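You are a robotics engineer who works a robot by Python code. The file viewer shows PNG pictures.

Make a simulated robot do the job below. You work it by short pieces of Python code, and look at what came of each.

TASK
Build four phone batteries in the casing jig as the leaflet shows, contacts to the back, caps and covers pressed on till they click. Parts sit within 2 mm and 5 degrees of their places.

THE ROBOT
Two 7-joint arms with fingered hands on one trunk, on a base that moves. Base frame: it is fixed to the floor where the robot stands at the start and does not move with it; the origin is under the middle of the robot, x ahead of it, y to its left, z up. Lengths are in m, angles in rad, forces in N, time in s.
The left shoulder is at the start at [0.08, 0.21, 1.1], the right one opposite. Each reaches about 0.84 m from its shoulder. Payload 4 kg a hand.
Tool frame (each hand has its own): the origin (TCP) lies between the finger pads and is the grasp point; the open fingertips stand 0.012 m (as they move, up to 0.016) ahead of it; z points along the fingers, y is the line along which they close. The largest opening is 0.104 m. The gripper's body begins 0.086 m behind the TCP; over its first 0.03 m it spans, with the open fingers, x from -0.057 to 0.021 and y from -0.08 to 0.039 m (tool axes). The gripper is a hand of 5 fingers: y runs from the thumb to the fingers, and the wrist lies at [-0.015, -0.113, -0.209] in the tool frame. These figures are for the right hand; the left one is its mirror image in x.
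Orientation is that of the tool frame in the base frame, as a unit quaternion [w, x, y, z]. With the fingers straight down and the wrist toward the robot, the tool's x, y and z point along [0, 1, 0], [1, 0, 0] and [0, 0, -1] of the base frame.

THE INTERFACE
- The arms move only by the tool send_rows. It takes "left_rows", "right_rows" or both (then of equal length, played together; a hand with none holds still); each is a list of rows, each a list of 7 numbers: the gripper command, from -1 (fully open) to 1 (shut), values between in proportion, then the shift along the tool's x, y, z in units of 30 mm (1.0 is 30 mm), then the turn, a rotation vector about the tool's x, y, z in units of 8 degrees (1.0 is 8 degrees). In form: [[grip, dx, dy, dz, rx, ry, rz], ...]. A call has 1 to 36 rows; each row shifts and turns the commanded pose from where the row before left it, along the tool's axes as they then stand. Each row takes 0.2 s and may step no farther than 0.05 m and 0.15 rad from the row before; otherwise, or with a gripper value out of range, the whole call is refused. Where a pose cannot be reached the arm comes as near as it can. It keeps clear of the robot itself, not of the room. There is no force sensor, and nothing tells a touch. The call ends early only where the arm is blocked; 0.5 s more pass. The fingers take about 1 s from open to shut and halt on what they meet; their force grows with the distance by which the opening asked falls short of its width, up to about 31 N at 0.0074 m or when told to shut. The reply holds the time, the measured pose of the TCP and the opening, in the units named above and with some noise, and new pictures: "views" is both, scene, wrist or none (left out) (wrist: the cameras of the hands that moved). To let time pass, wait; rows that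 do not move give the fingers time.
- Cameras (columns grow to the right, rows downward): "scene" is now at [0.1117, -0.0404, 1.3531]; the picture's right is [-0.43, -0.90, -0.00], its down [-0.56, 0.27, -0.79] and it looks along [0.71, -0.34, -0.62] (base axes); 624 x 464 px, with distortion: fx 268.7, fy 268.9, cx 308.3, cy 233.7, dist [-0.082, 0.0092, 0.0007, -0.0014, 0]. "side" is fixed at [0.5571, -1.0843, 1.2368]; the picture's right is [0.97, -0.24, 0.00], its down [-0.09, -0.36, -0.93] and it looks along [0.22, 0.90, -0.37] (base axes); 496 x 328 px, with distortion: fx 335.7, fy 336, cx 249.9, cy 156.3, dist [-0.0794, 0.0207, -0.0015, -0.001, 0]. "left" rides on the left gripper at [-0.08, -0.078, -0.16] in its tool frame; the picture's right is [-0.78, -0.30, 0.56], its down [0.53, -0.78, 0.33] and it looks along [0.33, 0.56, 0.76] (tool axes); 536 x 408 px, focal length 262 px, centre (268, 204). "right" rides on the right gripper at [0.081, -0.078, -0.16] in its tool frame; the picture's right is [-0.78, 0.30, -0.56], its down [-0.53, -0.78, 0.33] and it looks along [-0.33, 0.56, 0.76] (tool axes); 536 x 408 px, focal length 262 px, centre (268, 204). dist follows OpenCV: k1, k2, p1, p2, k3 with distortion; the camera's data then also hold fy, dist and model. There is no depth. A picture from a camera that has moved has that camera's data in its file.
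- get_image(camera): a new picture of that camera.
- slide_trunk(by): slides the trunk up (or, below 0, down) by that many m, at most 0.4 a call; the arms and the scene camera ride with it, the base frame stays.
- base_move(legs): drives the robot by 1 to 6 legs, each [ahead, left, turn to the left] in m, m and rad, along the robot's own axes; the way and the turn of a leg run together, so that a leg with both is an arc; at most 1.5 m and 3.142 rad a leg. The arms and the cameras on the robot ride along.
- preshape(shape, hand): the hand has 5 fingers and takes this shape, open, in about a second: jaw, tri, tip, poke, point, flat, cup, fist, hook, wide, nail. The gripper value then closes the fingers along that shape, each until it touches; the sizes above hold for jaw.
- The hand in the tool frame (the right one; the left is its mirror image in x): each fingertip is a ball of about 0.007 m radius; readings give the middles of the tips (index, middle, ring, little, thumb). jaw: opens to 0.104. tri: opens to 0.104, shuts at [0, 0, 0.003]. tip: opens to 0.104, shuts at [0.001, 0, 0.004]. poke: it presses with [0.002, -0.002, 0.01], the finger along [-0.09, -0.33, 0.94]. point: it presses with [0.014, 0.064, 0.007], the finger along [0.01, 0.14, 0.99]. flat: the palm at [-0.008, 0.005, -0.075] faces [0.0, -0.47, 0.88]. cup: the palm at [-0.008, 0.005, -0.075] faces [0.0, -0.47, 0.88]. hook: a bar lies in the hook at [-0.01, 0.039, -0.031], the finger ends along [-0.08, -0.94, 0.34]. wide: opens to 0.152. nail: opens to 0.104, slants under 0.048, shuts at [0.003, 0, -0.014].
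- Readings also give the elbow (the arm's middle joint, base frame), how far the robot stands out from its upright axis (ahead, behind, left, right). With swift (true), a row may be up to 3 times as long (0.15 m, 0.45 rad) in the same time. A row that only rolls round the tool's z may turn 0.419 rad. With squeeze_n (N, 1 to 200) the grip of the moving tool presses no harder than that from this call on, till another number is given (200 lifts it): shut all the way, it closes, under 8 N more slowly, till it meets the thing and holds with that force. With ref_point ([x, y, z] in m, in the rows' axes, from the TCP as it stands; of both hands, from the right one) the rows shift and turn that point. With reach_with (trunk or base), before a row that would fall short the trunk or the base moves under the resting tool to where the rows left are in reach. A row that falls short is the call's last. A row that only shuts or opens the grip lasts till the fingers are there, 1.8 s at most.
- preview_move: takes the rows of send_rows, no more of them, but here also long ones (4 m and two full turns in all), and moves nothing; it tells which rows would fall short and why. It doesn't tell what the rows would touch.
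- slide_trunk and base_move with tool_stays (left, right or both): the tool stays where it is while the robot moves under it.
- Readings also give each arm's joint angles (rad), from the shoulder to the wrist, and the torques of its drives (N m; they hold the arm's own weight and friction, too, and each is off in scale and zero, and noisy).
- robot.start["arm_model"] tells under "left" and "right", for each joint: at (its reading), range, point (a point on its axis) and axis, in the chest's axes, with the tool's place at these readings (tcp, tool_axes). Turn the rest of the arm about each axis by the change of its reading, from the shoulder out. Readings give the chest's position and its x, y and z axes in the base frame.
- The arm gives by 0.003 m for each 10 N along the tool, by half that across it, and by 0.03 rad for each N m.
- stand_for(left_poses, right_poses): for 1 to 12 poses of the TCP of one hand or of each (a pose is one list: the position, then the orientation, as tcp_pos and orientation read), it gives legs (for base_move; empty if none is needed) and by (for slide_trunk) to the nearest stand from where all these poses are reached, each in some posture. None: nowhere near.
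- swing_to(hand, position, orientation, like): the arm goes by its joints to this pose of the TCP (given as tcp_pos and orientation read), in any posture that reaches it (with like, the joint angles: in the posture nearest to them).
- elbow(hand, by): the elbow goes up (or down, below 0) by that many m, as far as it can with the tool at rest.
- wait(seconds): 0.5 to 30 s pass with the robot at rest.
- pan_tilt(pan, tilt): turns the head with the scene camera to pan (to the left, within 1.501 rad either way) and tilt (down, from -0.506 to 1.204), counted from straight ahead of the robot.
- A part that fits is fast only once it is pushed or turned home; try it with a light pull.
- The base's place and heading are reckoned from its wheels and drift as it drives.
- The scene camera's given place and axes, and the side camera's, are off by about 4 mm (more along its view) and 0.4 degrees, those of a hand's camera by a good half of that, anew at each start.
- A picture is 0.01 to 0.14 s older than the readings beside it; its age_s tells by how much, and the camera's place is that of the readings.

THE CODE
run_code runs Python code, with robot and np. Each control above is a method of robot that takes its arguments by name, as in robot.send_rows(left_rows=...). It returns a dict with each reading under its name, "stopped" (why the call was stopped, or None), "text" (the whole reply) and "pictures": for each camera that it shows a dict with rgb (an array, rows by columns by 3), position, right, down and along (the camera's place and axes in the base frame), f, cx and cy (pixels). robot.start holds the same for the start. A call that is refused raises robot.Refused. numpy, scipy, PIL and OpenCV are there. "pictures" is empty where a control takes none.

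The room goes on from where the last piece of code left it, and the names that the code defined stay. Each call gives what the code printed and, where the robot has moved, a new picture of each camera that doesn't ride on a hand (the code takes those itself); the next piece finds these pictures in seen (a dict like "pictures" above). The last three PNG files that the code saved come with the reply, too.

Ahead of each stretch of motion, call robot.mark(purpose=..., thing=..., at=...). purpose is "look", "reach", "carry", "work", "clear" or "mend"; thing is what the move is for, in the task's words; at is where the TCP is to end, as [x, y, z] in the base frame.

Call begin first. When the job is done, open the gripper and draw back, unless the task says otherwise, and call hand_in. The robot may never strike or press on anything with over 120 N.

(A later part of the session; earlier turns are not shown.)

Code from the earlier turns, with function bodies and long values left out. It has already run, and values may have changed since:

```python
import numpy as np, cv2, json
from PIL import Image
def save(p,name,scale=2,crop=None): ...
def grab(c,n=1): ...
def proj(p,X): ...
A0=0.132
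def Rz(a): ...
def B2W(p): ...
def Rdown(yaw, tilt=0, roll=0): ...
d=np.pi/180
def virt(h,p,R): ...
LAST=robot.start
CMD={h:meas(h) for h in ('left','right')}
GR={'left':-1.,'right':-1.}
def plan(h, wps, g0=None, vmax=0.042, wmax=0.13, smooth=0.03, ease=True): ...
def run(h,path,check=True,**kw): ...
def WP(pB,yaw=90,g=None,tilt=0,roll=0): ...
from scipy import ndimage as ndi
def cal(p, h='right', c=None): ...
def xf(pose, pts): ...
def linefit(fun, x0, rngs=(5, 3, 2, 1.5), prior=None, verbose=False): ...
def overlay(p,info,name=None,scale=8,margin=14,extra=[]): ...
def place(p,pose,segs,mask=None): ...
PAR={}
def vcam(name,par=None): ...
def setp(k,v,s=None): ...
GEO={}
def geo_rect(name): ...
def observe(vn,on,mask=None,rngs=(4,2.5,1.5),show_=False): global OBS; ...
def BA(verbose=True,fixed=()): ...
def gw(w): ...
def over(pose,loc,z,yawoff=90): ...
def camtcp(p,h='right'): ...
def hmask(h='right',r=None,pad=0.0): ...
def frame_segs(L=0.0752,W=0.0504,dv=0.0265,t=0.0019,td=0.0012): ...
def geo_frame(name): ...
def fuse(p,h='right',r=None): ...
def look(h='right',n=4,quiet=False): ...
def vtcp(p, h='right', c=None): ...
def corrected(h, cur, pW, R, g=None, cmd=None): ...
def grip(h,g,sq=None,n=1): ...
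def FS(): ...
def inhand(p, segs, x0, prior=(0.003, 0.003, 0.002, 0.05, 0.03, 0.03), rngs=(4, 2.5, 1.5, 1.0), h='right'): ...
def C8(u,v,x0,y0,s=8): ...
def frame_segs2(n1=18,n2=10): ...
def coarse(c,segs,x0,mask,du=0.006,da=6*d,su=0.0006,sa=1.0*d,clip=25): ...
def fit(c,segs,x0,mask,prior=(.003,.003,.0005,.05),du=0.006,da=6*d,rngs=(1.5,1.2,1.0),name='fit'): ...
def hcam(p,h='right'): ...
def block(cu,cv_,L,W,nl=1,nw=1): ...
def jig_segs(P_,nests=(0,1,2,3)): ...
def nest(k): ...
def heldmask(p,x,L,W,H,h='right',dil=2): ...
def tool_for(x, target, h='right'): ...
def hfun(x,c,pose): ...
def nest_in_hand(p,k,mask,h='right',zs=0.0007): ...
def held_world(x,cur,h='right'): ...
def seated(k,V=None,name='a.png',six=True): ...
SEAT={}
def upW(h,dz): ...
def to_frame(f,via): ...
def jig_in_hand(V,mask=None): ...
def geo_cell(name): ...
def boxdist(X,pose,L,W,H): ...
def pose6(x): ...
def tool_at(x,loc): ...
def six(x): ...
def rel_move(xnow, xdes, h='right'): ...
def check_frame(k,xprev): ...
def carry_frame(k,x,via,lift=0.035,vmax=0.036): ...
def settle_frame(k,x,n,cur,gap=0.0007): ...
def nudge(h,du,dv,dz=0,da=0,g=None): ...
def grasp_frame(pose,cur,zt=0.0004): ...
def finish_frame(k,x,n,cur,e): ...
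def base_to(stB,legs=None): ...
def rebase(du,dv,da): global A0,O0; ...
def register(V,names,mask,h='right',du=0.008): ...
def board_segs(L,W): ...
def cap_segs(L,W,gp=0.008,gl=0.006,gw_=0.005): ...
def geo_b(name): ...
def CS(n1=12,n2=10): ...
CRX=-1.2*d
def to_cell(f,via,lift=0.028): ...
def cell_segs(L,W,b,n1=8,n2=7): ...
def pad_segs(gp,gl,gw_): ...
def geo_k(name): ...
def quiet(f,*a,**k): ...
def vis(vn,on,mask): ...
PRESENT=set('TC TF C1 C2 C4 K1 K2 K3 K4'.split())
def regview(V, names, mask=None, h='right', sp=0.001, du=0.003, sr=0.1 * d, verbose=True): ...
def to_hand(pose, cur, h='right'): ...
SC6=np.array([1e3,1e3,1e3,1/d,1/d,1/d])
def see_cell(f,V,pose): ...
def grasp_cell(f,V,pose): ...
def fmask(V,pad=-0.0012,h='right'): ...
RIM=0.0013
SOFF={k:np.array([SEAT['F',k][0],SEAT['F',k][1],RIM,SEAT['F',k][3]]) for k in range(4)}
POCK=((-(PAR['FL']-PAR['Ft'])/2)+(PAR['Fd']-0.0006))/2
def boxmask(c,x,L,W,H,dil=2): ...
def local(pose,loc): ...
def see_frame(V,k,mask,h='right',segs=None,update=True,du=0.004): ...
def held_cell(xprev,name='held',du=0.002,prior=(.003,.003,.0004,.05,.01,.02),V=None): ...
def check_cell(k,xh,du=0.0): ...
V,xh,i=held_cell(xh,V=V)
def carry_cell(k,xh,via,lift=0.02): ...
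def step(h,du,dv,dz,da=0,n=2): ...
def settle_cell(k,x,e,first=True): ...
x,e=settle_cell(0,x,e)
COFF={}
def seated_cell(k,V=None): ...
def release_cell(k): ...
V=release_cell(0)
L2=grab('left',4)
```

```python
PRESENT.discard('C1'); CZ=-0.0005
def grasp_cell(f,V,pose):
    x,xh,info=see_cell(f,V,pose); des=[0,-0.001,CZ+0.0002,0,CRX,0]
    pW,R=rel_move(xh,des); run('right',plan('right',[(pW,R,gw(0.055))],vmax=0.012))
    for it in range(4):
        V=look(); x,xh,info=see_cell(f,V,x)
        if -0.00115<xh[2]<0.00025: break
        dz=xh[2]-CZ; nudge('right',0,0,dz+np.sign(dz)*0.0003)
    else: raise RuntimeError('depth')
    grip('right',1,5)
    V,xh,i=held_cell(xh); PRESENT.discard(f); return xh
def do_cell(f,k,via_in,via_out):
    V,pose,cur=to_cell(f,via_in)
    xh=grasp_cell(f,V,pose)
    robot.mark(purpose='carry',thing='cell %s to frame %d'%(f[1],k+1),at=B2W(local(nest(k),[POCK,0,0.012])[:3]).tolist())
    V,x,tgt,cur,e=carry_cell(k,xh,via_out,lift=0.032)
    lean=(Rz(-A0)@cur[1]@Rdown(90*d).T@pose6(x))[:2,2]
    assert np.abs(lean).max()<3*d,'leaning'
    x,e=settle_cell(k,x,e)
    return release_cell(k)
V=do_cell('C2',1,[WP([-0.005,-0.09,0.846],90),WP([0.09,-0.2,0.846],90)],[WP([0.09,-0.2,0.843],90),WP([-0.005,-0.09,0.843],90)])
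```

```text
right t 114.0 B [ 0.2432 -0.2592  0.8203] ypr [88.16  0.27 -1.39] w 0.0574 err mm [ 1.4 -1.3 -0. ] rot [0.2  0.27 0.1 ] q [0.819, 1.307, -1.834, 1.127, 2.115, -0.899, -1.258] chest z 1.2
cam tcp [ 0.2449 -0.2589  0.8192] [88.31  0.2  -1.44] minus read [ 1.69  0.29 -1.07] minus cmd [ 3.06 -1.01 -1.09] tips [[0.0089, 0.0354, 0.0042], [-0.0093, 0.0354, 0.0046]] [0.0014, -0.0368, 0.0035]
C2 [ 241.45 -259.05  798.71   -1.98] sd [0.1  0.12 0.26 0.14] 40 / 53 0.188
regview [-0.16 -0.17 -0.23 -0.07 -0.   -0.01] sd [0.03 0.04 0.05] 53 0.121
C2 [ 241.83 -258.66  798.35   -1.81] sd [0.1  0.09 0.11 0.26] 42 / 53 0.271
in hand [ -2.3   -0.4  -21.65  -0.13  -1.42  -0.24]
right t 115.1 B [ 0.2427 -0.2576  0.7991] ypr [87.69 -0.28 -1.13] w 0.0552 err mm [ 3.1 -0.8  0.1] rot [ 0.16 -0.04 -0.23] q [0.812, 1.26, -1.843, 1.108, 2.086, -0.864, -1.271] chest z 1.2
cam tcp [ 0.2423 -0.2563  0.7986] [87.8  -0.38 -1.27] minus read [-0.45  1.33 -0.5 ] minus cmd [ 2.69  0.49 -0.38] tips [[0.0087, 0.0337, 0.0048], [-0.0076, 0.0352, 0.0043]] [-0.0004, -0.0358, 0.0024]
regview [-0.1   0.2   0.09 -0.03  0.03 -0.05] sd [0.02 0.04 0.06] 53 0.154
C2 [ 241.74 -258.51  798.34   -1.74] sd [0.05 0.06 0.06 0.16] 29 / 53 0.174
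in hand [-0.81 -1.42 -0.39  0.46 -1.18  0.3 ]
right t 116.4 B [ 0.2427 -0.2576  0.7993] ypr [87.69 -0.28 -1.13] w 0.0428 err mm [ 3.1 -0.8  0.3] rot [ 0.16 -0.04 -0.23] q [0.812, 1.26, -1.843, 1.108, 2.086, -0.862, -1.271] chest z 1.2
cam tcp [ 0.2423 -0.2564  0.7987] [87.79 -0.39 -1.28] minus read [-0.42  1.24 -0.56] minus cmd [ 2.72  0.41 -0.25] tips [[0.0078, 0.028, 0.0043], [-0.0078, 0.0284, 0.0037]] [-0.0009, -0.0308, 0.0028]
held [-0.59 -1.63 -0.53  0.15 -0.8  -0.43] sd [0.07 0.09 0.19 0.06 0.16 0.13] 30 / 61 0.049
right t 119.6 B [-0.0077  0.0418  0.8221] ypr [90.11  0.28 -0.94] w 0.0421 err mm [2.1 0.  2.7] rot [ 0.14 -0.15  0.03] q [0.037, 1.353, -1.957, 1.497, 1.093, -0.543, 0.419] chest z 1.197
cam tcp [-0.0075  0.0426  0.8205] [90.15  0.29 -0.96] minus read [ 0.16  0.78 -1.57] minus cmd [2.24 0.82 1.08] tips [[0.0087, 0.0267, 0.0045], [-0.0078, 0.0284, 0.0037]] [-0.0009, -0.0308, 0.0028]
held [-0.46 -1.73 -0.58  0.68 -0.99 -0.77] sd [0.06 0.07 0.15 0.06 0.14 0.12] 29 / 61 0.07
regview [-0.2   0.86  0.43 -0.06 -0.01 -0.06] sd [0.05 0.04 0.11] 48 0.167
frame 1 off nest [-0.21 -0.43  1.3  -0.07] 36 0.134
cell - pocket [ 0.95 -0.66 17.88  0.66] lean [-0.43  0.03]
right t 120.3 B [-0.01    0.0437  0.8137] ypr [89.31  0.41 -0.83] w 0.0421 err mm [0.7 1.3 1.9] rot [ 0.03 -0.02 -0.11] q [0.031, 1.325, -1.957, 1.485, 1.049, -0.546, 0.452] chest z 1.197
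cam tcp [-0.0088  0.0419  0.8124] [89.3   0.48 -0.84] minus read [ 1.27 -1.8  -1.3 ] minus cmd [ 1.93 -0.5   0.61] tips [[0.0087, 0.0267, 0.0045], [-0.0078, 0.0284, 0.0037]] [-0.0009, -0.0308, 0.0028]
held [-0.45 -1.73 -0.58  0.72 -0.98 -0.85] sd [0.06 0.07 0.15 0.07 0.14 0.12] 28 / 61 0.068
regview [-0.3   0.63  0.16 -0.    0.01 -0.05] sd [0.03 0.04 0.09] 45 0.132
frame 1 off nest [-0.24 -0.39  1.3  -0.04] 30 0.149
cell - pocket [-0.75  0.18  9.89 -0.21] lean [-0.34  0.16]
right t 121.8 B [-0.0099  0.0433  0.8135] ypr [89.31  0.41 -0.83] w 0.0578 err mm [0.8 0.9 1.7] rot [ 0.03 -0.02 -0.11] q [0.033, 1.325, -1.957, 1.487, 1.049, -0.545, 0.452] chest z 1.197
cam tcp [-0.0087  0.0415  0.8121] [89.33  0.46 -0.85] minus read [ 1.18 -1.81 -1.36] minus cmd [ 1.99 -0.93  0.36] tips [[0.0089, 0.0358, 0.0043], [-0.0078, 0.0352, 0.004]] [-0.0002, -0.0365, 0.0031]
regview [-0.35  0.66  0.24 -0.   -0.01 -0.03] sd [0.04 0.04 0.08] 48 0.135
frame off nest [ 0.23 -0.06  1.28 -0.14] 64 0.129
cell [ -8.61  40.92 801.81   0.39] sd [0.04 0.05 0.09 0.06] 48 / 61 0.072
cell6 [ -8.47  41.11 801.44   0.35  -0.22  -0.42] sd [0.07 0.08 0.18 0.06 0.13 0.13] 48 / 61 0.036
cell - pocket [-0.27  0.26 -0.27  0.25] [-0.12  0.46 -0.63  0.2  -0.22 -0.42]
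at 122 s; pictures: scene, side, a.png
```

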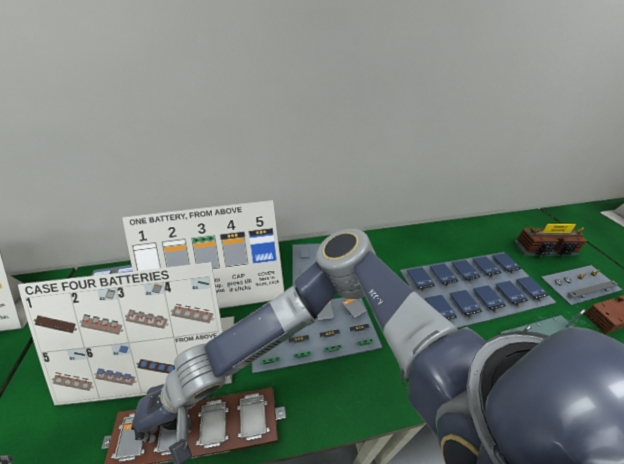

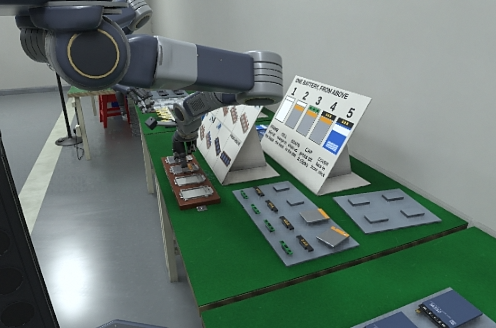

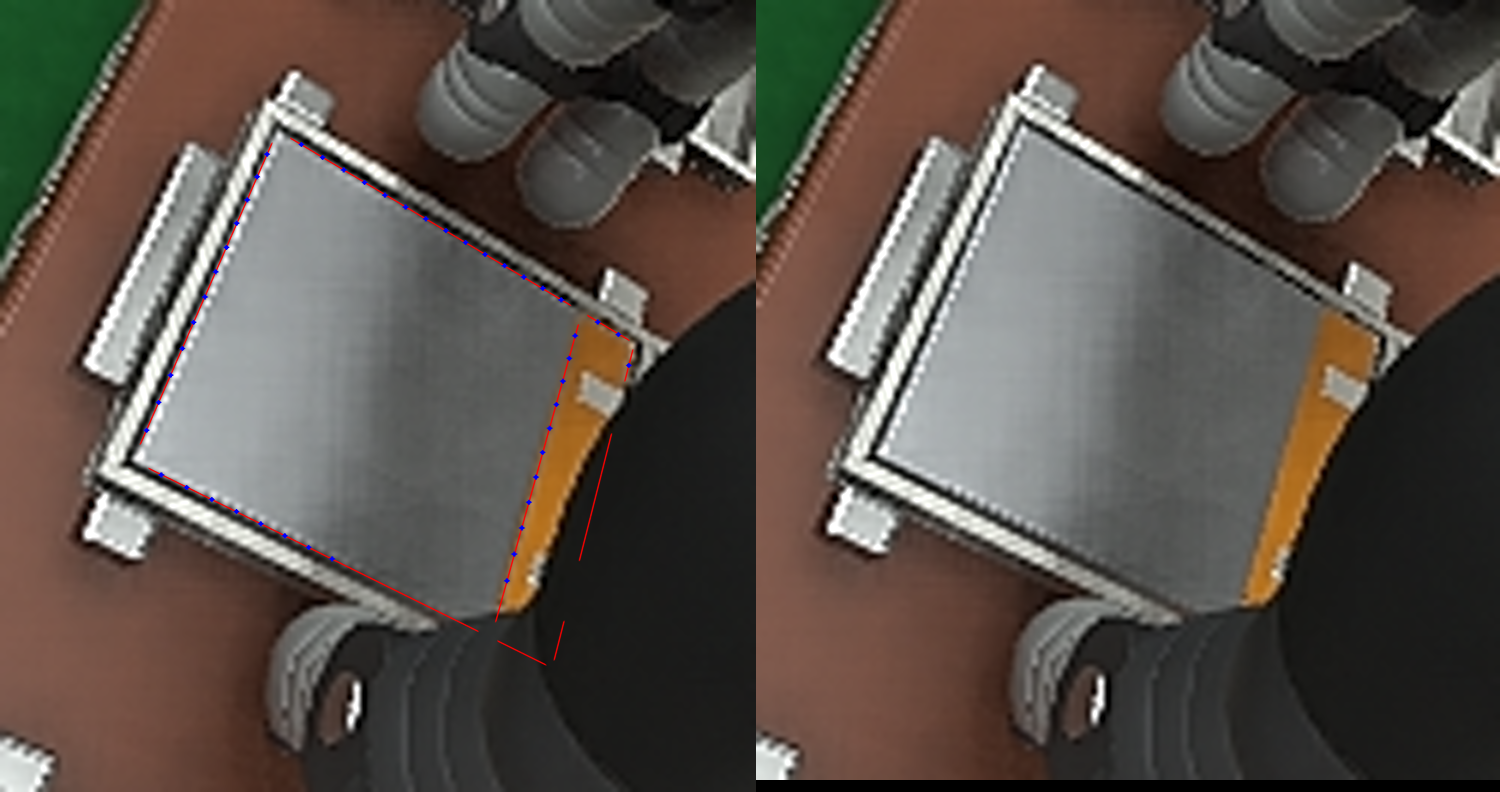

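```python
V,pose,cur=to_cell('C3',[WP([0.0,-0.10,0.846],90),WP([0.09,-0.22,0.846],90)])
print(np.array(GEO['C3'](PAR)[0])*SC6[:4])
```

```text
right t 125.6 B [ 0.2426 -0.341   0.8197] ypr [91.83 -0.1  -1.26] w 0.0578 err mm [ 2.  -0.5 -0.6] rot [ 0.06 -0.1   0.12] q [0.97, 1.311, -1.827, 1.086, 2.168, -1.052, -1.485] chest z 1.1983
cam tcp [ 0.2413 -0.3409  0.8183] [91.8  -0.22 -1.27] minus read [-1.24  0.16 -1.41] minus cmd [ 0.77 -0.36 -2.03] tips [[0.0089, 0.0358, 0.0043], [-0.0077, 0.0362, 0.0034]] [-0.0002, -0.0365, 0.0031]
C3 [ 239.   -344.4   799.14   -4.08] sd [0.07 0.09 0.2  0.12] 38 / 53 0.149
[ 240.58441656 -341.49576861  798.31719383    1.7011574 ]
at 126 s; pictures: scene, side, a.png
```

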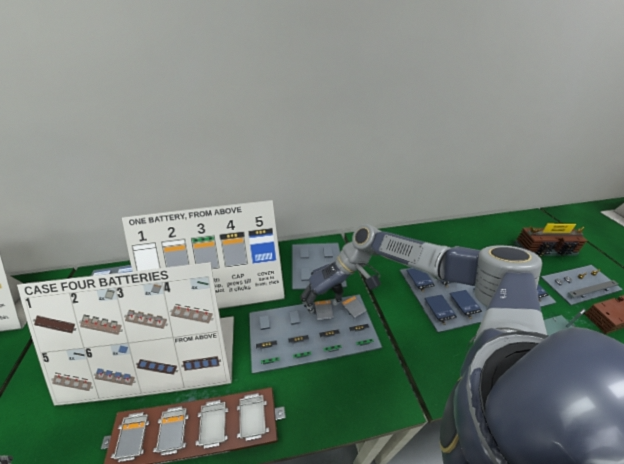

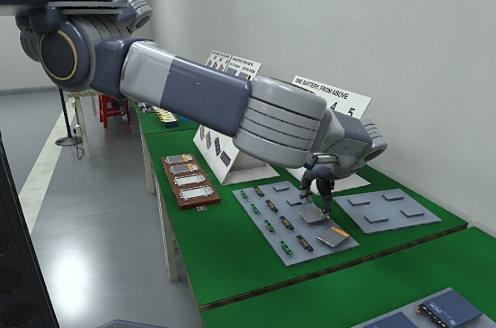

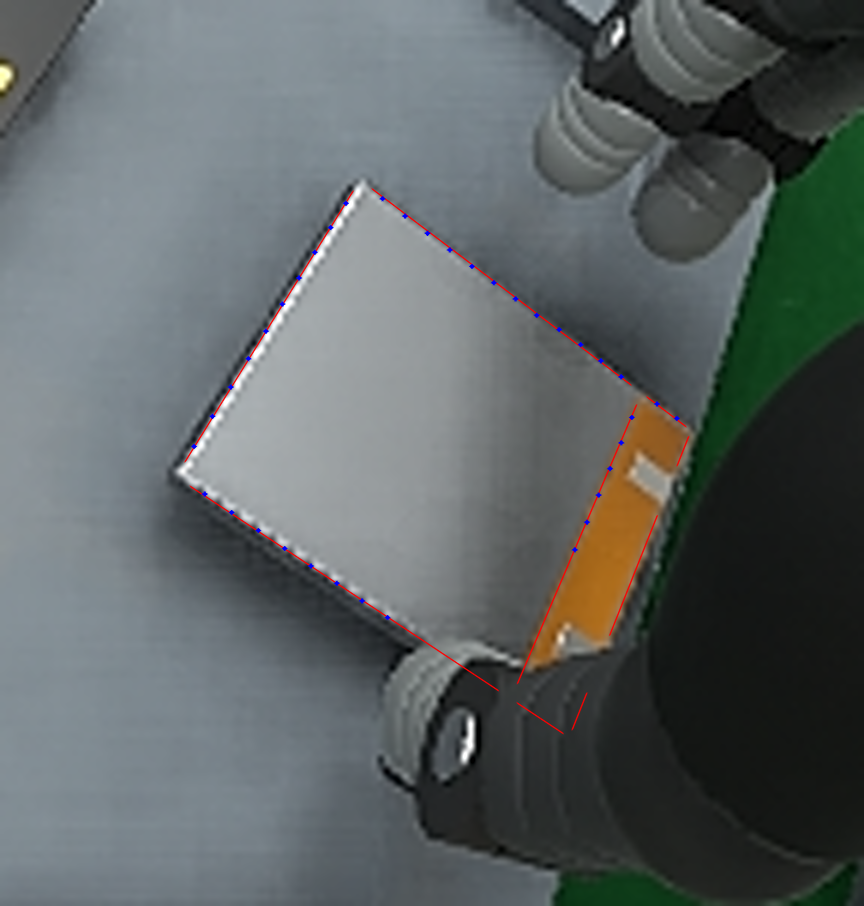

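```python
def rest_cell(f,k,V,pose,via_out):
    xh=grasp_cell(f,V,pose)
    robot.mark(purpose='carry',thing='cell %s to frame %d'%(f[1],k+1),at=B2W(local(nest(k),[POCK,0,0.012])[:3]).tolist())
    V,x,tgt,cur,e=carry_cell(k,xh,via_out,lift=0.032)
    lean=(Rz(-A0)@cur[1]@Rdown(90*d).T@pose6(x))[:2,2]
    assert np.abs(lean).max()<3*d,'leaning'
    x,e=settle_cell(k,x,e)
    return release_cell(k)
V=rest_cell('C3',2,V,pose,[WP([0.09,-0.21,0.843],90),WP([0.005,-0.10,0.843],90)])
```

```text
regview [-0.06 -0.07  0.28 -0.03 -0.02 -0.05] sd [0.02 0.02 0.05] 87 0.122
C3 [ 239.21 -344.12  798.35   -4.03] sd [0.06 0.07 0.08 0.19] 39 / 53 0.205
in hand [ -2.94  -3.61 -20.27  -5.87  -1.29   0.12]
right t 126.6 B [ 0.2392 -0.3425  0.7994] ypr [85.75  0.08 -1.15] w 0.054 err mm [ 1.4  0.3 -0.9] rot [ 0.05 -0.04 -0.08] q [0.997, 1.281, -1.871, 1.11, 2.154, -0.948, -1.419] chest z 1.2012
cam tcp [ 0.2407 -0.3423  0.7997] [85.77  0.17 -1.23] minus read [1.42 0.2  0.27] minus cmd [ 2.87  0.49 -0.62] tips [[0.0088, 0.0347, 0.0038], [-0.0076, 0.0332, 0.0045]] [-0.0008, -0.0344, 0.0022]
regview [ 0.13  0.05 -0.59 -0.04 -0.01 -0.1 ] sd [0.02 0.03 0.05] 87 0.165
C3 [ 239.14 -344.04  798.34   -3.92] sd [0.04 0.04 0.05 0.12] 30 / 53 0.132
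in hand [-0.54 -1.68 -1.76  0.28 -1.2  -0.24]
right t 127.0 B [ 0.2397 -0.3421  0.7986] ypr [85.86  0.08 -1.26] w 0.0546 err mm [ 1.9  0.6 -0.1] rot [ 0.16 -0.05  0.03] q [0.997, 1.276, -1.871, 1.108, 2.15, -0.946, -1.421] chest z 1.2012
cam tcp [ 0.2393 -0.3422  0.7988] [85.85  0.07 -1.17] minus read [-0.36 -0.01  0.23] minus cmd [1.54 0.62 0.09] tips [[0.0084, 0.036, 0.0047], [-0.0079, 0.035, 0.0037]] [-0.0008, -0.0344, 0.0022]
regview [-0.04 -0.11  0.2   0.03 -0.02 -0.11] sd [0.02 0.03 0.05] 88 0.154
C3 [ 239.14 -344.05  798.33   -3.91] sd [0.04 0.05 0.05 0.13] 29 / 53 0.137
in hand [-0.25 -2.02 -0.14  0.26 -1.22 -0.18]
right t 128.3 B [ 0.2399 -0.3424  0.7986] ypr [85.86 -0.04 -1.26] w 0.0421 err mm [ 2.1  0.4 -0.1] rot [ 0.15 -0.16  0.03] q [0.997, 1.276, -1.871, 1.108, 2.15, -0.946, -1.421] chest z 1.2011
cam tcp [ 0.2396 -0.3424  0.7989] [85.86  0.04 -1.11] minus read [-0.3  -0.05  0.28] minus cmd [1.77 0.36 0.15] tips [[0.009, 0.0274, 0.0042], [-0.0079, 0.0269, 0.0033]] [0.0003, -0.031, 0.0034]
held [-0.27 -1.95 -0.27 -0.63 -1.16 -0.99] sd [0.08 0.09 0.2  0.07 0.17 0.15] 26 / 61 0.067
right t 131.4 B [-0.0061 -0.0417  0.8179] ypr [90.47  0.94 -1.33] w 0.0422 err mm [ 3.8  1.1 -1.3] rot [ 0.17 -0.05 -0.2 ] q [0.323, 1.342, -2.044, 1.738, 0.983, -0.513, 0.408] chest z 1.2003
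cam tcp [-0.0064 -0.0412  0.8196] [90.52  0.88 -1.29] minus read [-0.33  0.44  1.68] minus cmd [3.51 1.57 0.37] tips [[0.009, 0.0274, 0.0042], [-0.0085, 0.0267, 0.0039]] [-0.0013, -0.0313, 0.0027]
held [ 0.73 -2.22 -0.14  0.65 -1.1   0.55] sd [0.07 0.08 0.16 0.07 0.14 0.14] 26 / 61 0.079
regview [ 0.42  0.82  0.02 -0.05  0.   -0.04] sd [0.06 0.06 0.14] 70 0.206
frame 2 off nest [-0.47 -0.4   1.3  -0.25] 35 0.117
cell - pocket [ 2.68  0.28 16.12  1.17] lean [ 1.5  -0.19]
right t 132.8 B [-0.0096 -0.041   0.8143] ypr [89.54  0.84 -1.32] w 0.0404 err mm [3.1 2.1 0.6] rot [ 0.15 -0.16  0.04] q [0.332, 1.309, -2.039, 1.745, 0.925, -0.536, 0.445] chest z 1.2002
cam tcp [-0.0094 -0.0414  0.8134] [89.63  0.8  -1.23] minus read [ 0.12 -0.38 -0.89] minus cmd [ 3.19  1.69 -0.33] tips [[0.0075, 0.0269, 0.0035], [-0.0077, 0.0275, 0.0034]] [-0.0008, -0.0308, 0.0036]
held [ 0.03 -2.82  0.03  0.12 -1.23  0.01] sd [0.07 0.1  0.17 0.11 0.17 0.17] 25 / 61 0.09
regview [ 0.35  1.48 -0.13  0.05 -0.02 -0.1 ] sd [0.05 0.05 0.11] 68 0.173
frame 2 off nest [-0.45 -0.39  1.3  -0.28] 30 0.054
cell - pocket [-1.24 -0.76 11.55 -0.33] lean [ 0.93 -0.07]
right t 133.4 B [-0.008  -0.0429  0.8133] ypr [89.54  0.84 -1.32] w 0.0402 err mm [ 3.4 -0.6  0.4] rot [ 0.15 -0.16 -0.28] q [0.33, 1.309, -2.039, 1.74, 0.93, -0.532, 0.44] chest z 1.2002
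cam tcp [-0.0088 -0.0429  0.8141] [89.58  0.89 -1.25] minus read [-0.81  0.01  0.81] minus cmd [ 2.58 -0.6   1.26] tips [[0.0075, 0.0269, 0.0035], [-0.0077, 0.0275, 0.0034]] [-0.0008, -0.0312, 0.0031]
held [-0.29 -2.68  0.1  -0.33 -0.89 -0.26] sd [0.06 0.08 0.16 0.08 0.16 0.14] 25 / 61 0.056
regview [ 0.43 -0.33  0.5   0.02 -0.01 -0.05] sd [0.07 0.08 0.16] 68 0.219
frame 2 off nest [-0.48 -0.39  1.3  -0.26] 30 0.098
cell - pocket [-0.52 -0.54 10.85 -0.81] lean [ 0.66 -0.4 ]
right t 134.0 B [-0.0084 -0.0411  0.8132] ypr [90.58  0.83 -1.21] w 0.0407 err mm [2.5 0.6 0.5] rot [ 0.05 -0.16 -0.06] q [0.316, 1.326, -2.059, 1.728, 0.953, -0.503, 0.426] chest z 1.2008
cam tcp [-0.0076 -0.0419  0.8125] [90.57  0.89 -1.34] minus read [ 0.78 -0.72 -0.66] minus cmd [ 3.29 -0.1  -0.12] tips [[0.0075, 0.0269, 0.0035], [-0.0077, 0.0275, 0.0034]] [0.0008, -0.0313, 0.0029]
held [-0.61 -2.59 -0.07 -1.18 -0.84 -0.37] sd [0.07 0.09 0.17 0.09 0.15 0.15] 26 / 61 0.089
regview [ 1.13  0.89  0.66 -0.01  0.08 -0.07] sd [0.05 0.07 0.14] 67 0.198
frame 2 off nest [-0.44 -0.44  1.3  -0.3 ] 29 0.088
cell - pocket [-1.09 -0.22  9.7  -0.57] lean [ 0.58 -0.36]
right t 134.7 B [-0.0073 -0.0416  0.813 ] ypr [91.04  0.95 -1.11] w 0.0409 err mm [ 2.5 -0.  -0.2] rot [-0.05 -0.04 -0.17] q [0.309, 1.339, -2.063, 1.721, 0.983, -0.49, 0.405] chest z 1.2008
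cam tcp [-0.0075 -0.0403  0.8131] [91.19  1.05 -1.14] minus read [-0.19  1.3   0.14] minus cmd [ 2.27  1.26 -0.02] tips [[0.0075, 0.0269, 0.0035], [-0.0089, 0.0268, 0.0036]] [0.0005, -0.0309, 0.0029]
held [ 0.1  -2.47 -0.1  -0.58 -0.82 -0.56] sd [0.06 0.09 0.16 0.11 0.17 0.16] 25 / 61 0.05
regview [ 0.94  0.25 -0.02  0.01  0.02 -0.05] sd [0.06 0.07 0.17] 63 0.207
frame 2 off nest [-0.35 -0.16  1.3  -0.29] 30 0.066
cell - pocket [ 0.3   0.83 10.54  0.54] lean [ 0.5  -0.28]
right t 135.2 B [-0.0075 -0.042   0.8126] ypr [90.47  1.07 -1.11] w 0.0409 err mm [ 2.6  0.4 -0.7] rot [-0.05  0.08 -0.2 ] q [0.318, 1.332, -2.061, 1.726, 0.967, -0.501, 0.419] chest z 1.2008
cam tcp [-0.0066 -0.0426  0.8126] [90.56  1.   -1.04] minus read [ 0.82 -0.61 -0.04] minus cmd [ 3.43 -0.2  -0.71] tips [[0.0075, 0.0269, 0.0035], [-0.0089, 0.0268, 0.0036]] [0.0005, -0.0309, 0.0029]
held [ 0.07 -2.56 -0.08 -0.71 -0.94 -0.33] sd [0.06 0.08 0.15 0.08 0.15 0.14] 26 / 61 0.07
regview [ 1.25  0.73 -0.1  -0.04  0.02 -0.1 ] sd [0.05 0.06 0.13] 70 0.207
frame 2 off nest [-0.37 -0.15  1.3  -0.11] 30 0.09
cell - pocket [ 0.31 -1.07 10.15 -0.32] lean [ 0.8  -0.11]
Traceback (most recent call last):
  File "code69", line 10, in <module>
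    V=rest_cell('C3',2,V,pose,[WP([0.09,-0.21,0.843],90),WP([0.005,-0.10,0.843],90)])
  File "code69", line 8, in rest_cell
    x,e=settle_cell(k,x,e)
        ~~~~~~~~~~~^^^^^^^
  File "code65", line 12, in settle_cell
    raise RuntimeError('not centred')
RuntimeError: not centred
at 135 s; pictures: scene, side, a.png
```

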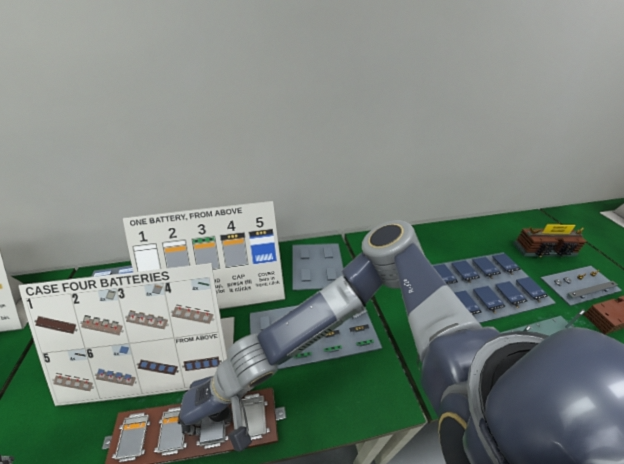

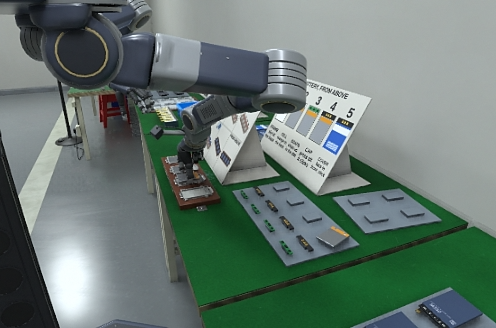

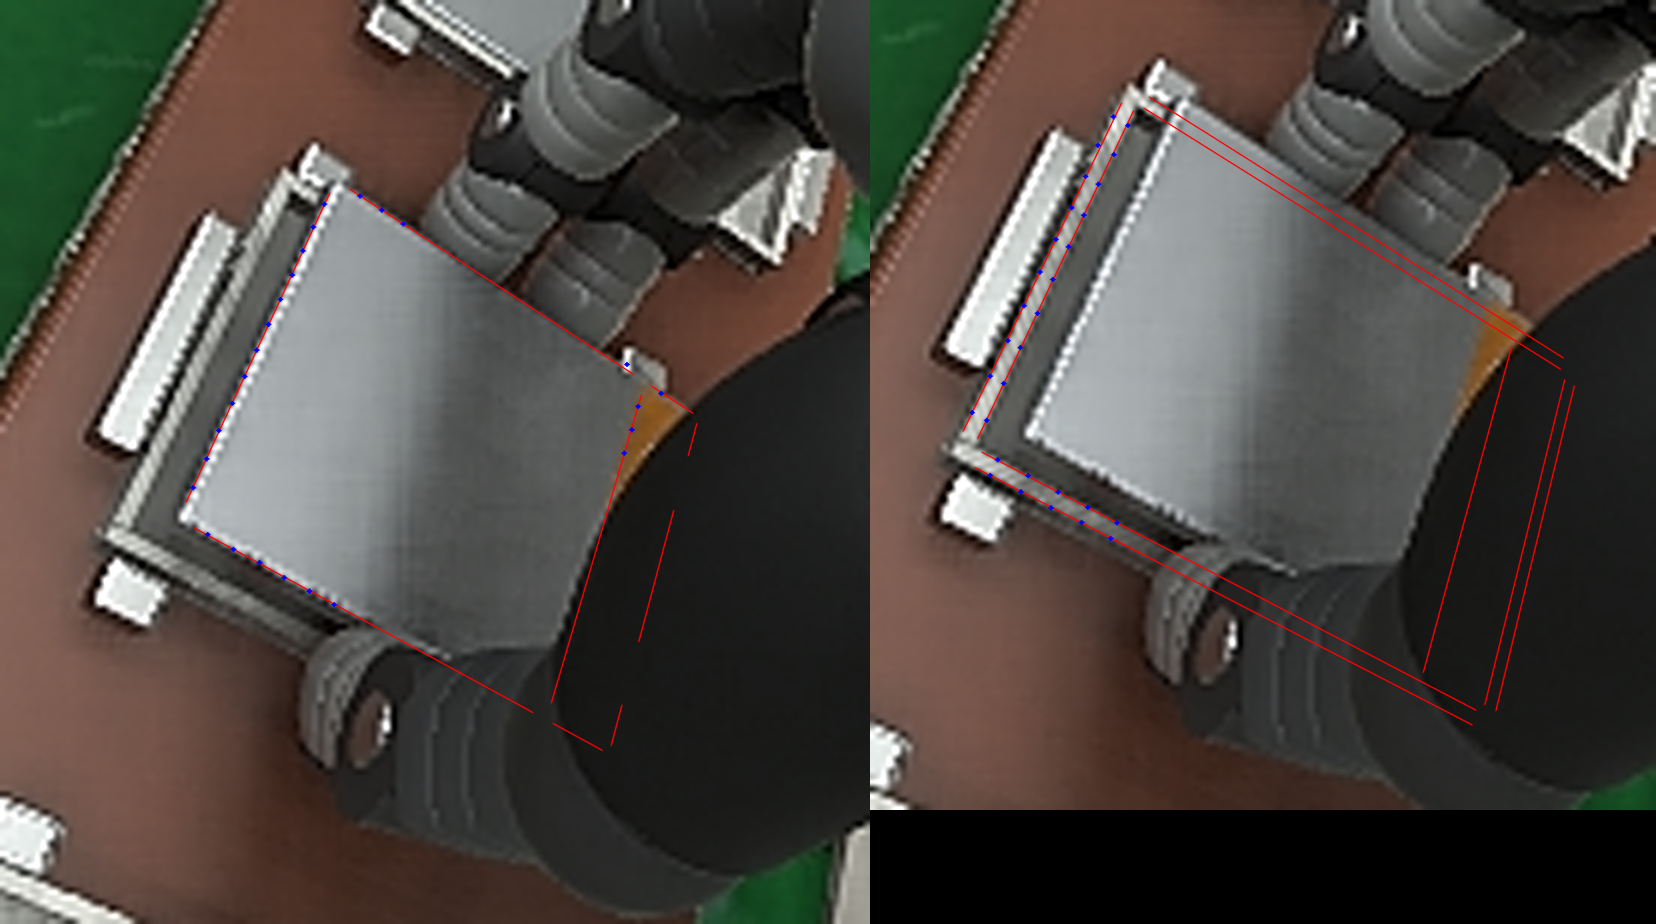

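```python
x=np.array([0.00007,-0.00256,-0.00008,-0.71*d,-0.94*d,-0.33*d])
step('right',0,0.0008,0,0,1)
V,x,tgt,cur,e=check_cell(2,x)
if abs(e[0])<0.0009 and abs(e[1])+abs(e[3])*0.025<0.0008: V=release_cell(2)
```

```text
right t 135.7 B [-0.0081 -0.041   0.8141] ypr [90.58  1.07 -1.11] w 0.0409 err mm [1.9 0.6 0.8] rot [-0.05  0.08 -0.08] q [0.312, 1.332, -2.058, 1.724, 0.969, -0.503, 0.419] chest z 1.2008
cam tcp [-0.007  -0.0407  0.8133] [90.69  1.09 -1.21] minus read [ 1.14  0.23 -0.82] minus cmd [3.07 0.83 0.01] tips [[0.0075, 0.0269, 0.0035], [-0.0089, 0.0268, 0.0036]] [0.0005, -0.0309, 0.0029]
held [ 0.08 -2.56 -0.03 -0.7  -0.97 -0.44] sd [0.06 0.08 0.15 0.07 0.14 0.13] 25 / 61 0.058
regview [ 1.05  0.98  0.41  0.05  0.05 -0.07] sd [0.06 0.07 0.16] 68 0.216
frame 2 off nest [-0.32 -0.3   1.3  -0.27] 30 0.083
cell - pocket [-0.04  0.23 10.8  -0.11] lean [ 0.71 -0.15]
right t 137.2 B [-0.008  -0.0411  0.8142] ypr [90.58  1.07 -1.11] w 0.0588 err mm [2.1 0.5 0.9] rot [-0.05  0.08 -0.08] q [0.312, 1.333, -2.058, 1.724, 0.969, -0.503, 0.419] chest z 1.2008
cam tcp [-0.0069 -0.0409  0.8133] [90.67  1.07 -1.21] minus read [ 1.1   0.23 -0.9 ] minus cmd [3.22 0.7  0.03] tips [[0.0079, 0.0357, 0.0039], [-0.0093, 0.0361, 0.0047]] [0.0006, -0.0373, 0.0042]
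regview [ 0.97  0.83  0.44  0.05  0.08 -0.05] sd [0.04 0.05 0.12] 72 0.172
frame off nest [-0.25 -0.16  1.28 -0.23] 63 0.108
cell [ -8.82 -44.33 801.59   0.28] sd [0.04 0.05 0.09 0.06] 47 / 61 0.066
cell6 [ -8.63 -44.09 801.05   0.25   0.33  -0.28] sd [0.07 0.09 0.19 0.06 0.14 0.15] 47 / 61 0.059
cell - pocket [-0.42  0.16 -0.49  0.23] [-0.23  0.4  -1.03  0.2   0.33 -0.28]
at 137 s; pictures: scene, side, a.png
```

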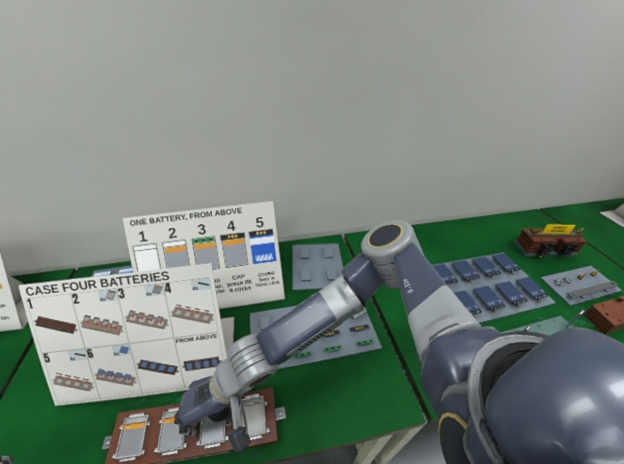

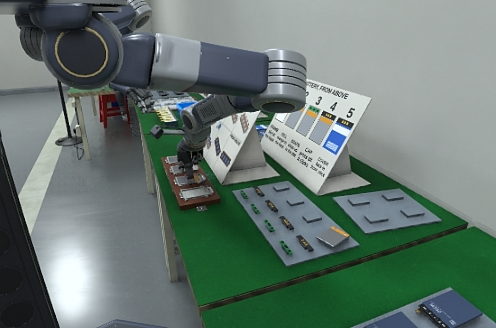

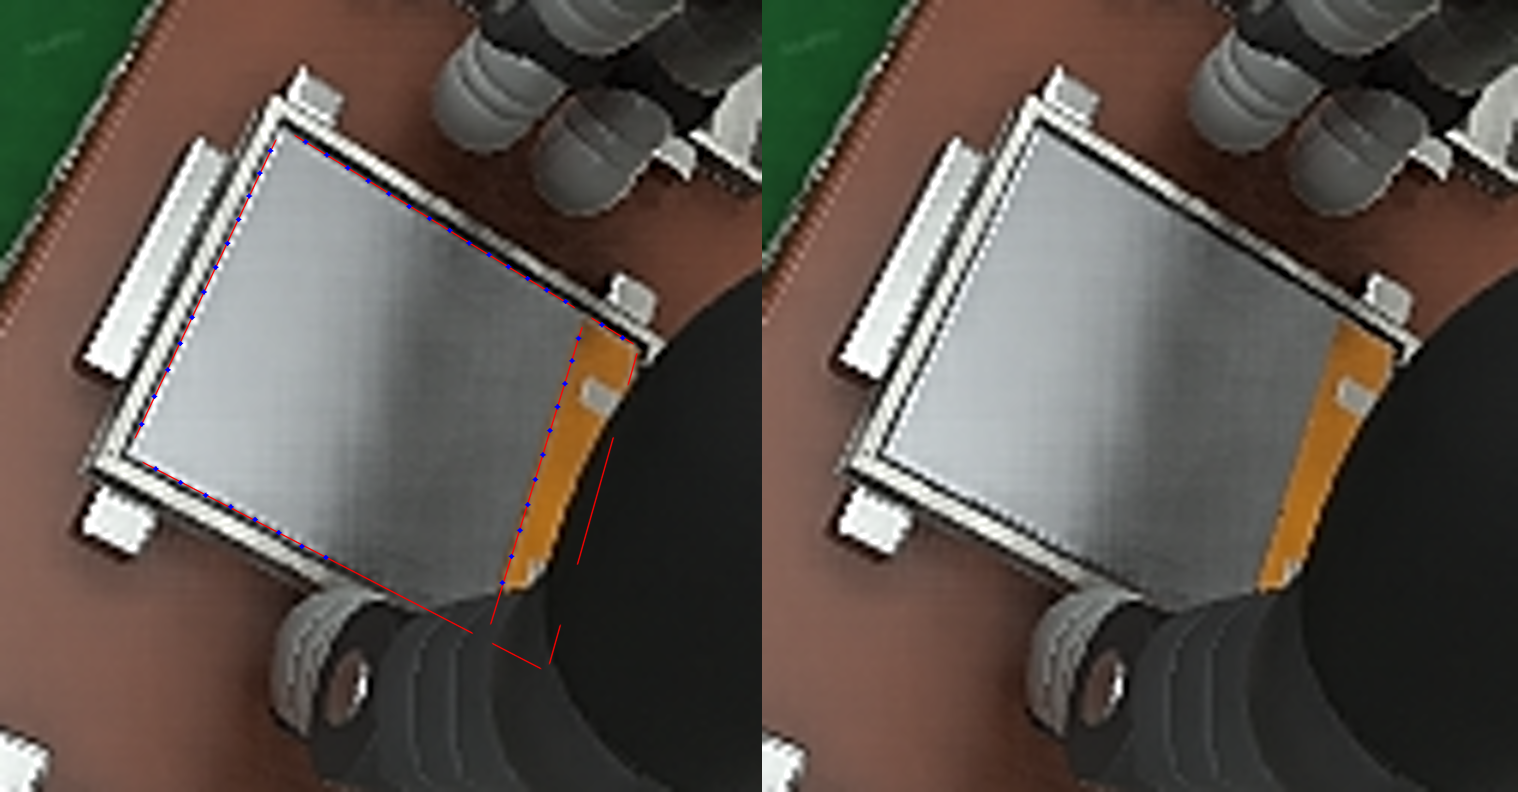

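```python
def settle_cell(k,x,e):
    zt=0.0108+x[2]
    for it in range(5):
        if abs(e[0])<0.0009 and abs(e[1])+abs(e[3])*0.025<0.0008 and e[2]-zt<0.0013: return x,e
        big_=e[2]-zt>0.003; g=0.85 if big_ else 0.75
        step('right',-g*e[0],-g*e[1],min(zt-e[2],0.0005),-e[3]*0.85 if abs(e[3])>(0.3 if big_ else 0.7)*d else 0,2 if big_ else 1)
        V,x,tgt,cur,e=check_cell(k,x)
    raise RuntimeError('not centred')
def carry_cell(k,xh,via,lift=0.02):
    t=local(nest(k)+SOFF[k],[POCK,0,0.0155]); pW,R=tool_for(xh,t); pW=pW-Rz(A0)@[0.0026,0,0]
    run('right',plan('right',([upW('right',lift)] if lift else [])+via+[(pW+[0,0,0.02],R),(pW,R)],smooth=0.018,vmax=0.038))
    assert LAST['right_gripper_width']>0.038,'lost'
    return check_cell(k,xh,0.002)
V,pose,cur=to_cell('C4',[WP([0.02,-0.12,0.846],90),WP([0.1,-0.25,0.846],96)])
V=rest_cell('C4',3,V,pose,[WP([0.09,-0.25,0.843],96)])
```

```text
right t 141.3 B [ 0.2351 -0.4324  0.8191] ypr [109.13   0.02  -1.42] w 0.059 err mm [ 2.5  0.5 -1.2] rot [ 0.2   0.09 -0.04] q [0.97, 1.316, -1.812, 0.805, 2.211, -1.419, -1.948] chest z 1.2013
cam tcp [ 0.2353 -0.4322  0.82  ] [109.2   -0.12  -1.29] minus read [0.25 0.28 0.87] minus cmd [ 2.76  0.74 -0.35] tips [[0.0079, 0.0357, 0.0039], [-0.0093, 0.0361, 0.0047]] [0.0006, -0.0373, 0.0042]
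C4 [ 232.65 -434.41  798.15   19.15] sd [0.09 0.19 0.34 0.19] 41 / 53 0.237
regview [-0.22 -0.09 -0.98 -0.04  0.03  0.03] sd [0.06 0.09 0.18] 73 0.153
C4 [ 233.01 -433.94  798.35   19.25] sd [0.11 0.11 0.11 0.27] 42 / 53 0.3
in hand [ -2.86  -1.35 -22.13   0.04  -1.3    0.09]
right t 142.4 B [ 0.233  -0.4326  0.7989] ypr [109.13  -0.07  -1.28] w 0.0542 err mm [3.2 1.2 0.4] rot [ 0.22 -0.09 -0.08] q [0.956, 1.286, -1.843, 0.768, 2.224, -1.393, -1.99] chest z 1.201
cam tcp [ 0.2324 -0.4326  0.7978] [109.16  -0.18  -1.26] minus read [-0.64 -0.02 -1.09] minus cmd [ 2.57  1.14 -0.67] tips [[0.0093, 0.0351, 0.0044], [-0.0092, 0.034, 0.0039]] [0.0005, -0.0343, 0.0037]
regview [ 0.12  0.06 -0.64 -0.1   0.   -0.04] sd [0.05 0.1  0.17] 73 0.16
C4 [ 232.76 -433.82  798.32   19.58] sd [0.03 0.04 0.04 0.1 ] 29 / 53 0.126
in hand [-0.21 -1.19 -0.64  0.34 -1.28  0.1 ]
right t 143.5 B [ 0.2329 -0.4325  0.7977] ypr [109.27  -0.21  -0.89] w 0.0451 err mm [ 3.1  1.3 -0.8] rot [-0.09 -0.35  0.05] q [0.956, 1.288, -1.845, 0.77, 2.22, -1.389, -1.986] chest z 1.2009
cam tcp [ 0.2342 -0.4341  0.7988] [109.11  -0.2   -0.92] minus read [ 1.31 -1.62  1.06] minus cmd [ 4.44 -0.35  0.29] tips [[0.0086, 0.0299, 0.0041], [-0.0081, 0.0273, 0.0036]] [-0.0002, -0.033, 0.0038]
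held [-0.31 -2.12 -0.25 -1.51 -1.04 -1.03] sd [0.09 0.11 0.23 0.07 0.19 0.15] 28 / 61 0.094
right t 146.9 B [-0.0065 -0.1254  0.8172] ypr [91.97  1.25 -1.49] w 0.0432 err mm [ 3.9  1.6 -1. ] rot [0.44 0.24 0.11] q [0.632, 1.36, -2.147, 1.918, 1.026, -0.461, 0.192] chest z 1.1977
cam tcp [-0.0082 -0.1259  0.819 ] [92.    1.22 -1.28] minus read [-1.7 -0.5  1.8] minus cmd [2.17 1.14 0.83] tips [[0.0093, 0.0289, 0.0039], [-0.0081, 0.0273, 0.0036]] [-0.0007, -0.0308, 0.0029]
held [-0.25 -1.74 -0.2  -2.22 -1.53 -1.79] sd [0.06 0.08 0.17 0.07 0.16 0.16] 27 / 61 0.077
regview [ 0.6   0.36  0.56 -0.11 -0.15 -0.04] sd [0.11 0.19 0.39] 76 0.217
frame 3 off nest [-0.15  0.43  1.3   0.04] 32 0.098
cell - pocket [-0.28  1.28 14.9  -0.44] lean [-0.52 -0.01]
right t 147.6 B [-0.0076 -0.128   0.8137] ypr [91.97  1.25 -1.49] w 0.0435 err mm [ 2.6  0.  -0.2] rot [ 0.44  0.24 -0.26] q [0.637, 1.353, -2.157, 1.915, 1.021, -0.452, 0.185] chest z 1.1977
cam tcp [-0.0073 -0.1279  0.8142] [92.06  1.18 -1.33] minus read [0.31 0.16 0.54] minus cmd [2.87 0.2  0.35] tips [[0.0085, 0.0268, 0.0035], [-0.0082, 0.0255, 0.0033]] [-0.0007, -0.0308, 0.0029]
held [-0.17 -1.9  -0.15 -1.09 -1.08 -3.54] sd [0.07 0.1  0.17 0.09 0.2  0.18] 28 / 61 0.072
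regview [ 0.42  0.1   0.35 -0.1  -0.16 -0.04] sd [0.15 0.3  0.58] 75 0.262
frame 3 off nest [-0.21  0.32  1.3   0.01] 32 0.099
cell - pocket [-0.02 -0.86 11.02  0.75] lean [-2.28 -0.56]
right t 148.1 B [-0.0076 -0.1265  0.8134] ypr [91.49  0.59 -1.2 ] w 0.0436 err mm [ 2.6  0.9 -0.1] rot [ 0.17 -0.44 -0.1 ] q [0.642, 1.335, -2.147, 1.918, 0.984, -0.476, 0.209] chest z 1.1977
cam tcp [-0.0072 -0.127   0.8135] [91.53  0.7  -1.14] minus read [ 0.39 -0.45  0.11] minus cmd [2.95 0.46 0.05] tips [[0.0085, 0.0268, 0.0035], [-0.0082, 0.0255, 0.0033]] [-0.0006, -0.0306, 0.0034]
held [-0.12 -2.03 -0.11 -0.52 -0.9  -4.12] sd [0.06 0.08 0.16 0.08 0.15 0.15] 27 / 61 0.099
regview [ 0.59  0.42  0.1  -0.13 -0.14 -0.08] sd [0.12 0.22 0.42] 76 0.22
frame 3 off nest [-0.16  0.3   1.3   0.01] 30 0.134
cell - pocket [-0.15 -0.08 10.81  0.83] lean [-3.37 -0.5 ]
right t 149.6 B [-0.0075 -0.1266  0.8137] ypr [91.49  0.59 -1.2 ] w 0.0565 err mm [2.6 0.8 0.2] rot [ 0.17 -0.44 -0.1 ] q [0.642, 1.335, -2.147, 1.918, 0.984, -0.476, 0.209] chest z 1.1977
cam tcp [-0.007  -0.1271  0.8137] [91.52  0.68 -1.14] minus read [ 0.46 -0.46  0.04] minus cmd [3.1  0.34 0.28] tips [[0.0086, 0.0354, 0.004], [-0.0094, 0.0365, 0.0036]] [-0.0005, -0.037, 0.0032]
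regview [ 0.32  0.33  0.42 -0.12 -0.18 -0.09] sd [0.12 0.18 0.36] 78 0.225
frame off nest [-0.43 -0.16  1.28 -0.27] 65 0.125
cell [  -8.57 -129.32  801.6     0.49] sd [0.04 0.05 0.09 0.05] 49 / 61 0.073
cell6 [  -8.47 -129.18  801.31    0.47    0.07   -0.17] sd [0.07 0.08 0.18 0.06 0.13 0.14] 49 / 61 0.053
cell - pocket [-0.41  0.23 -0.49  0.47] [-0.3   0.36 -0.77  0.46  0.07 -0.17]
at 150 s; pictures: scene, side, a.png
```

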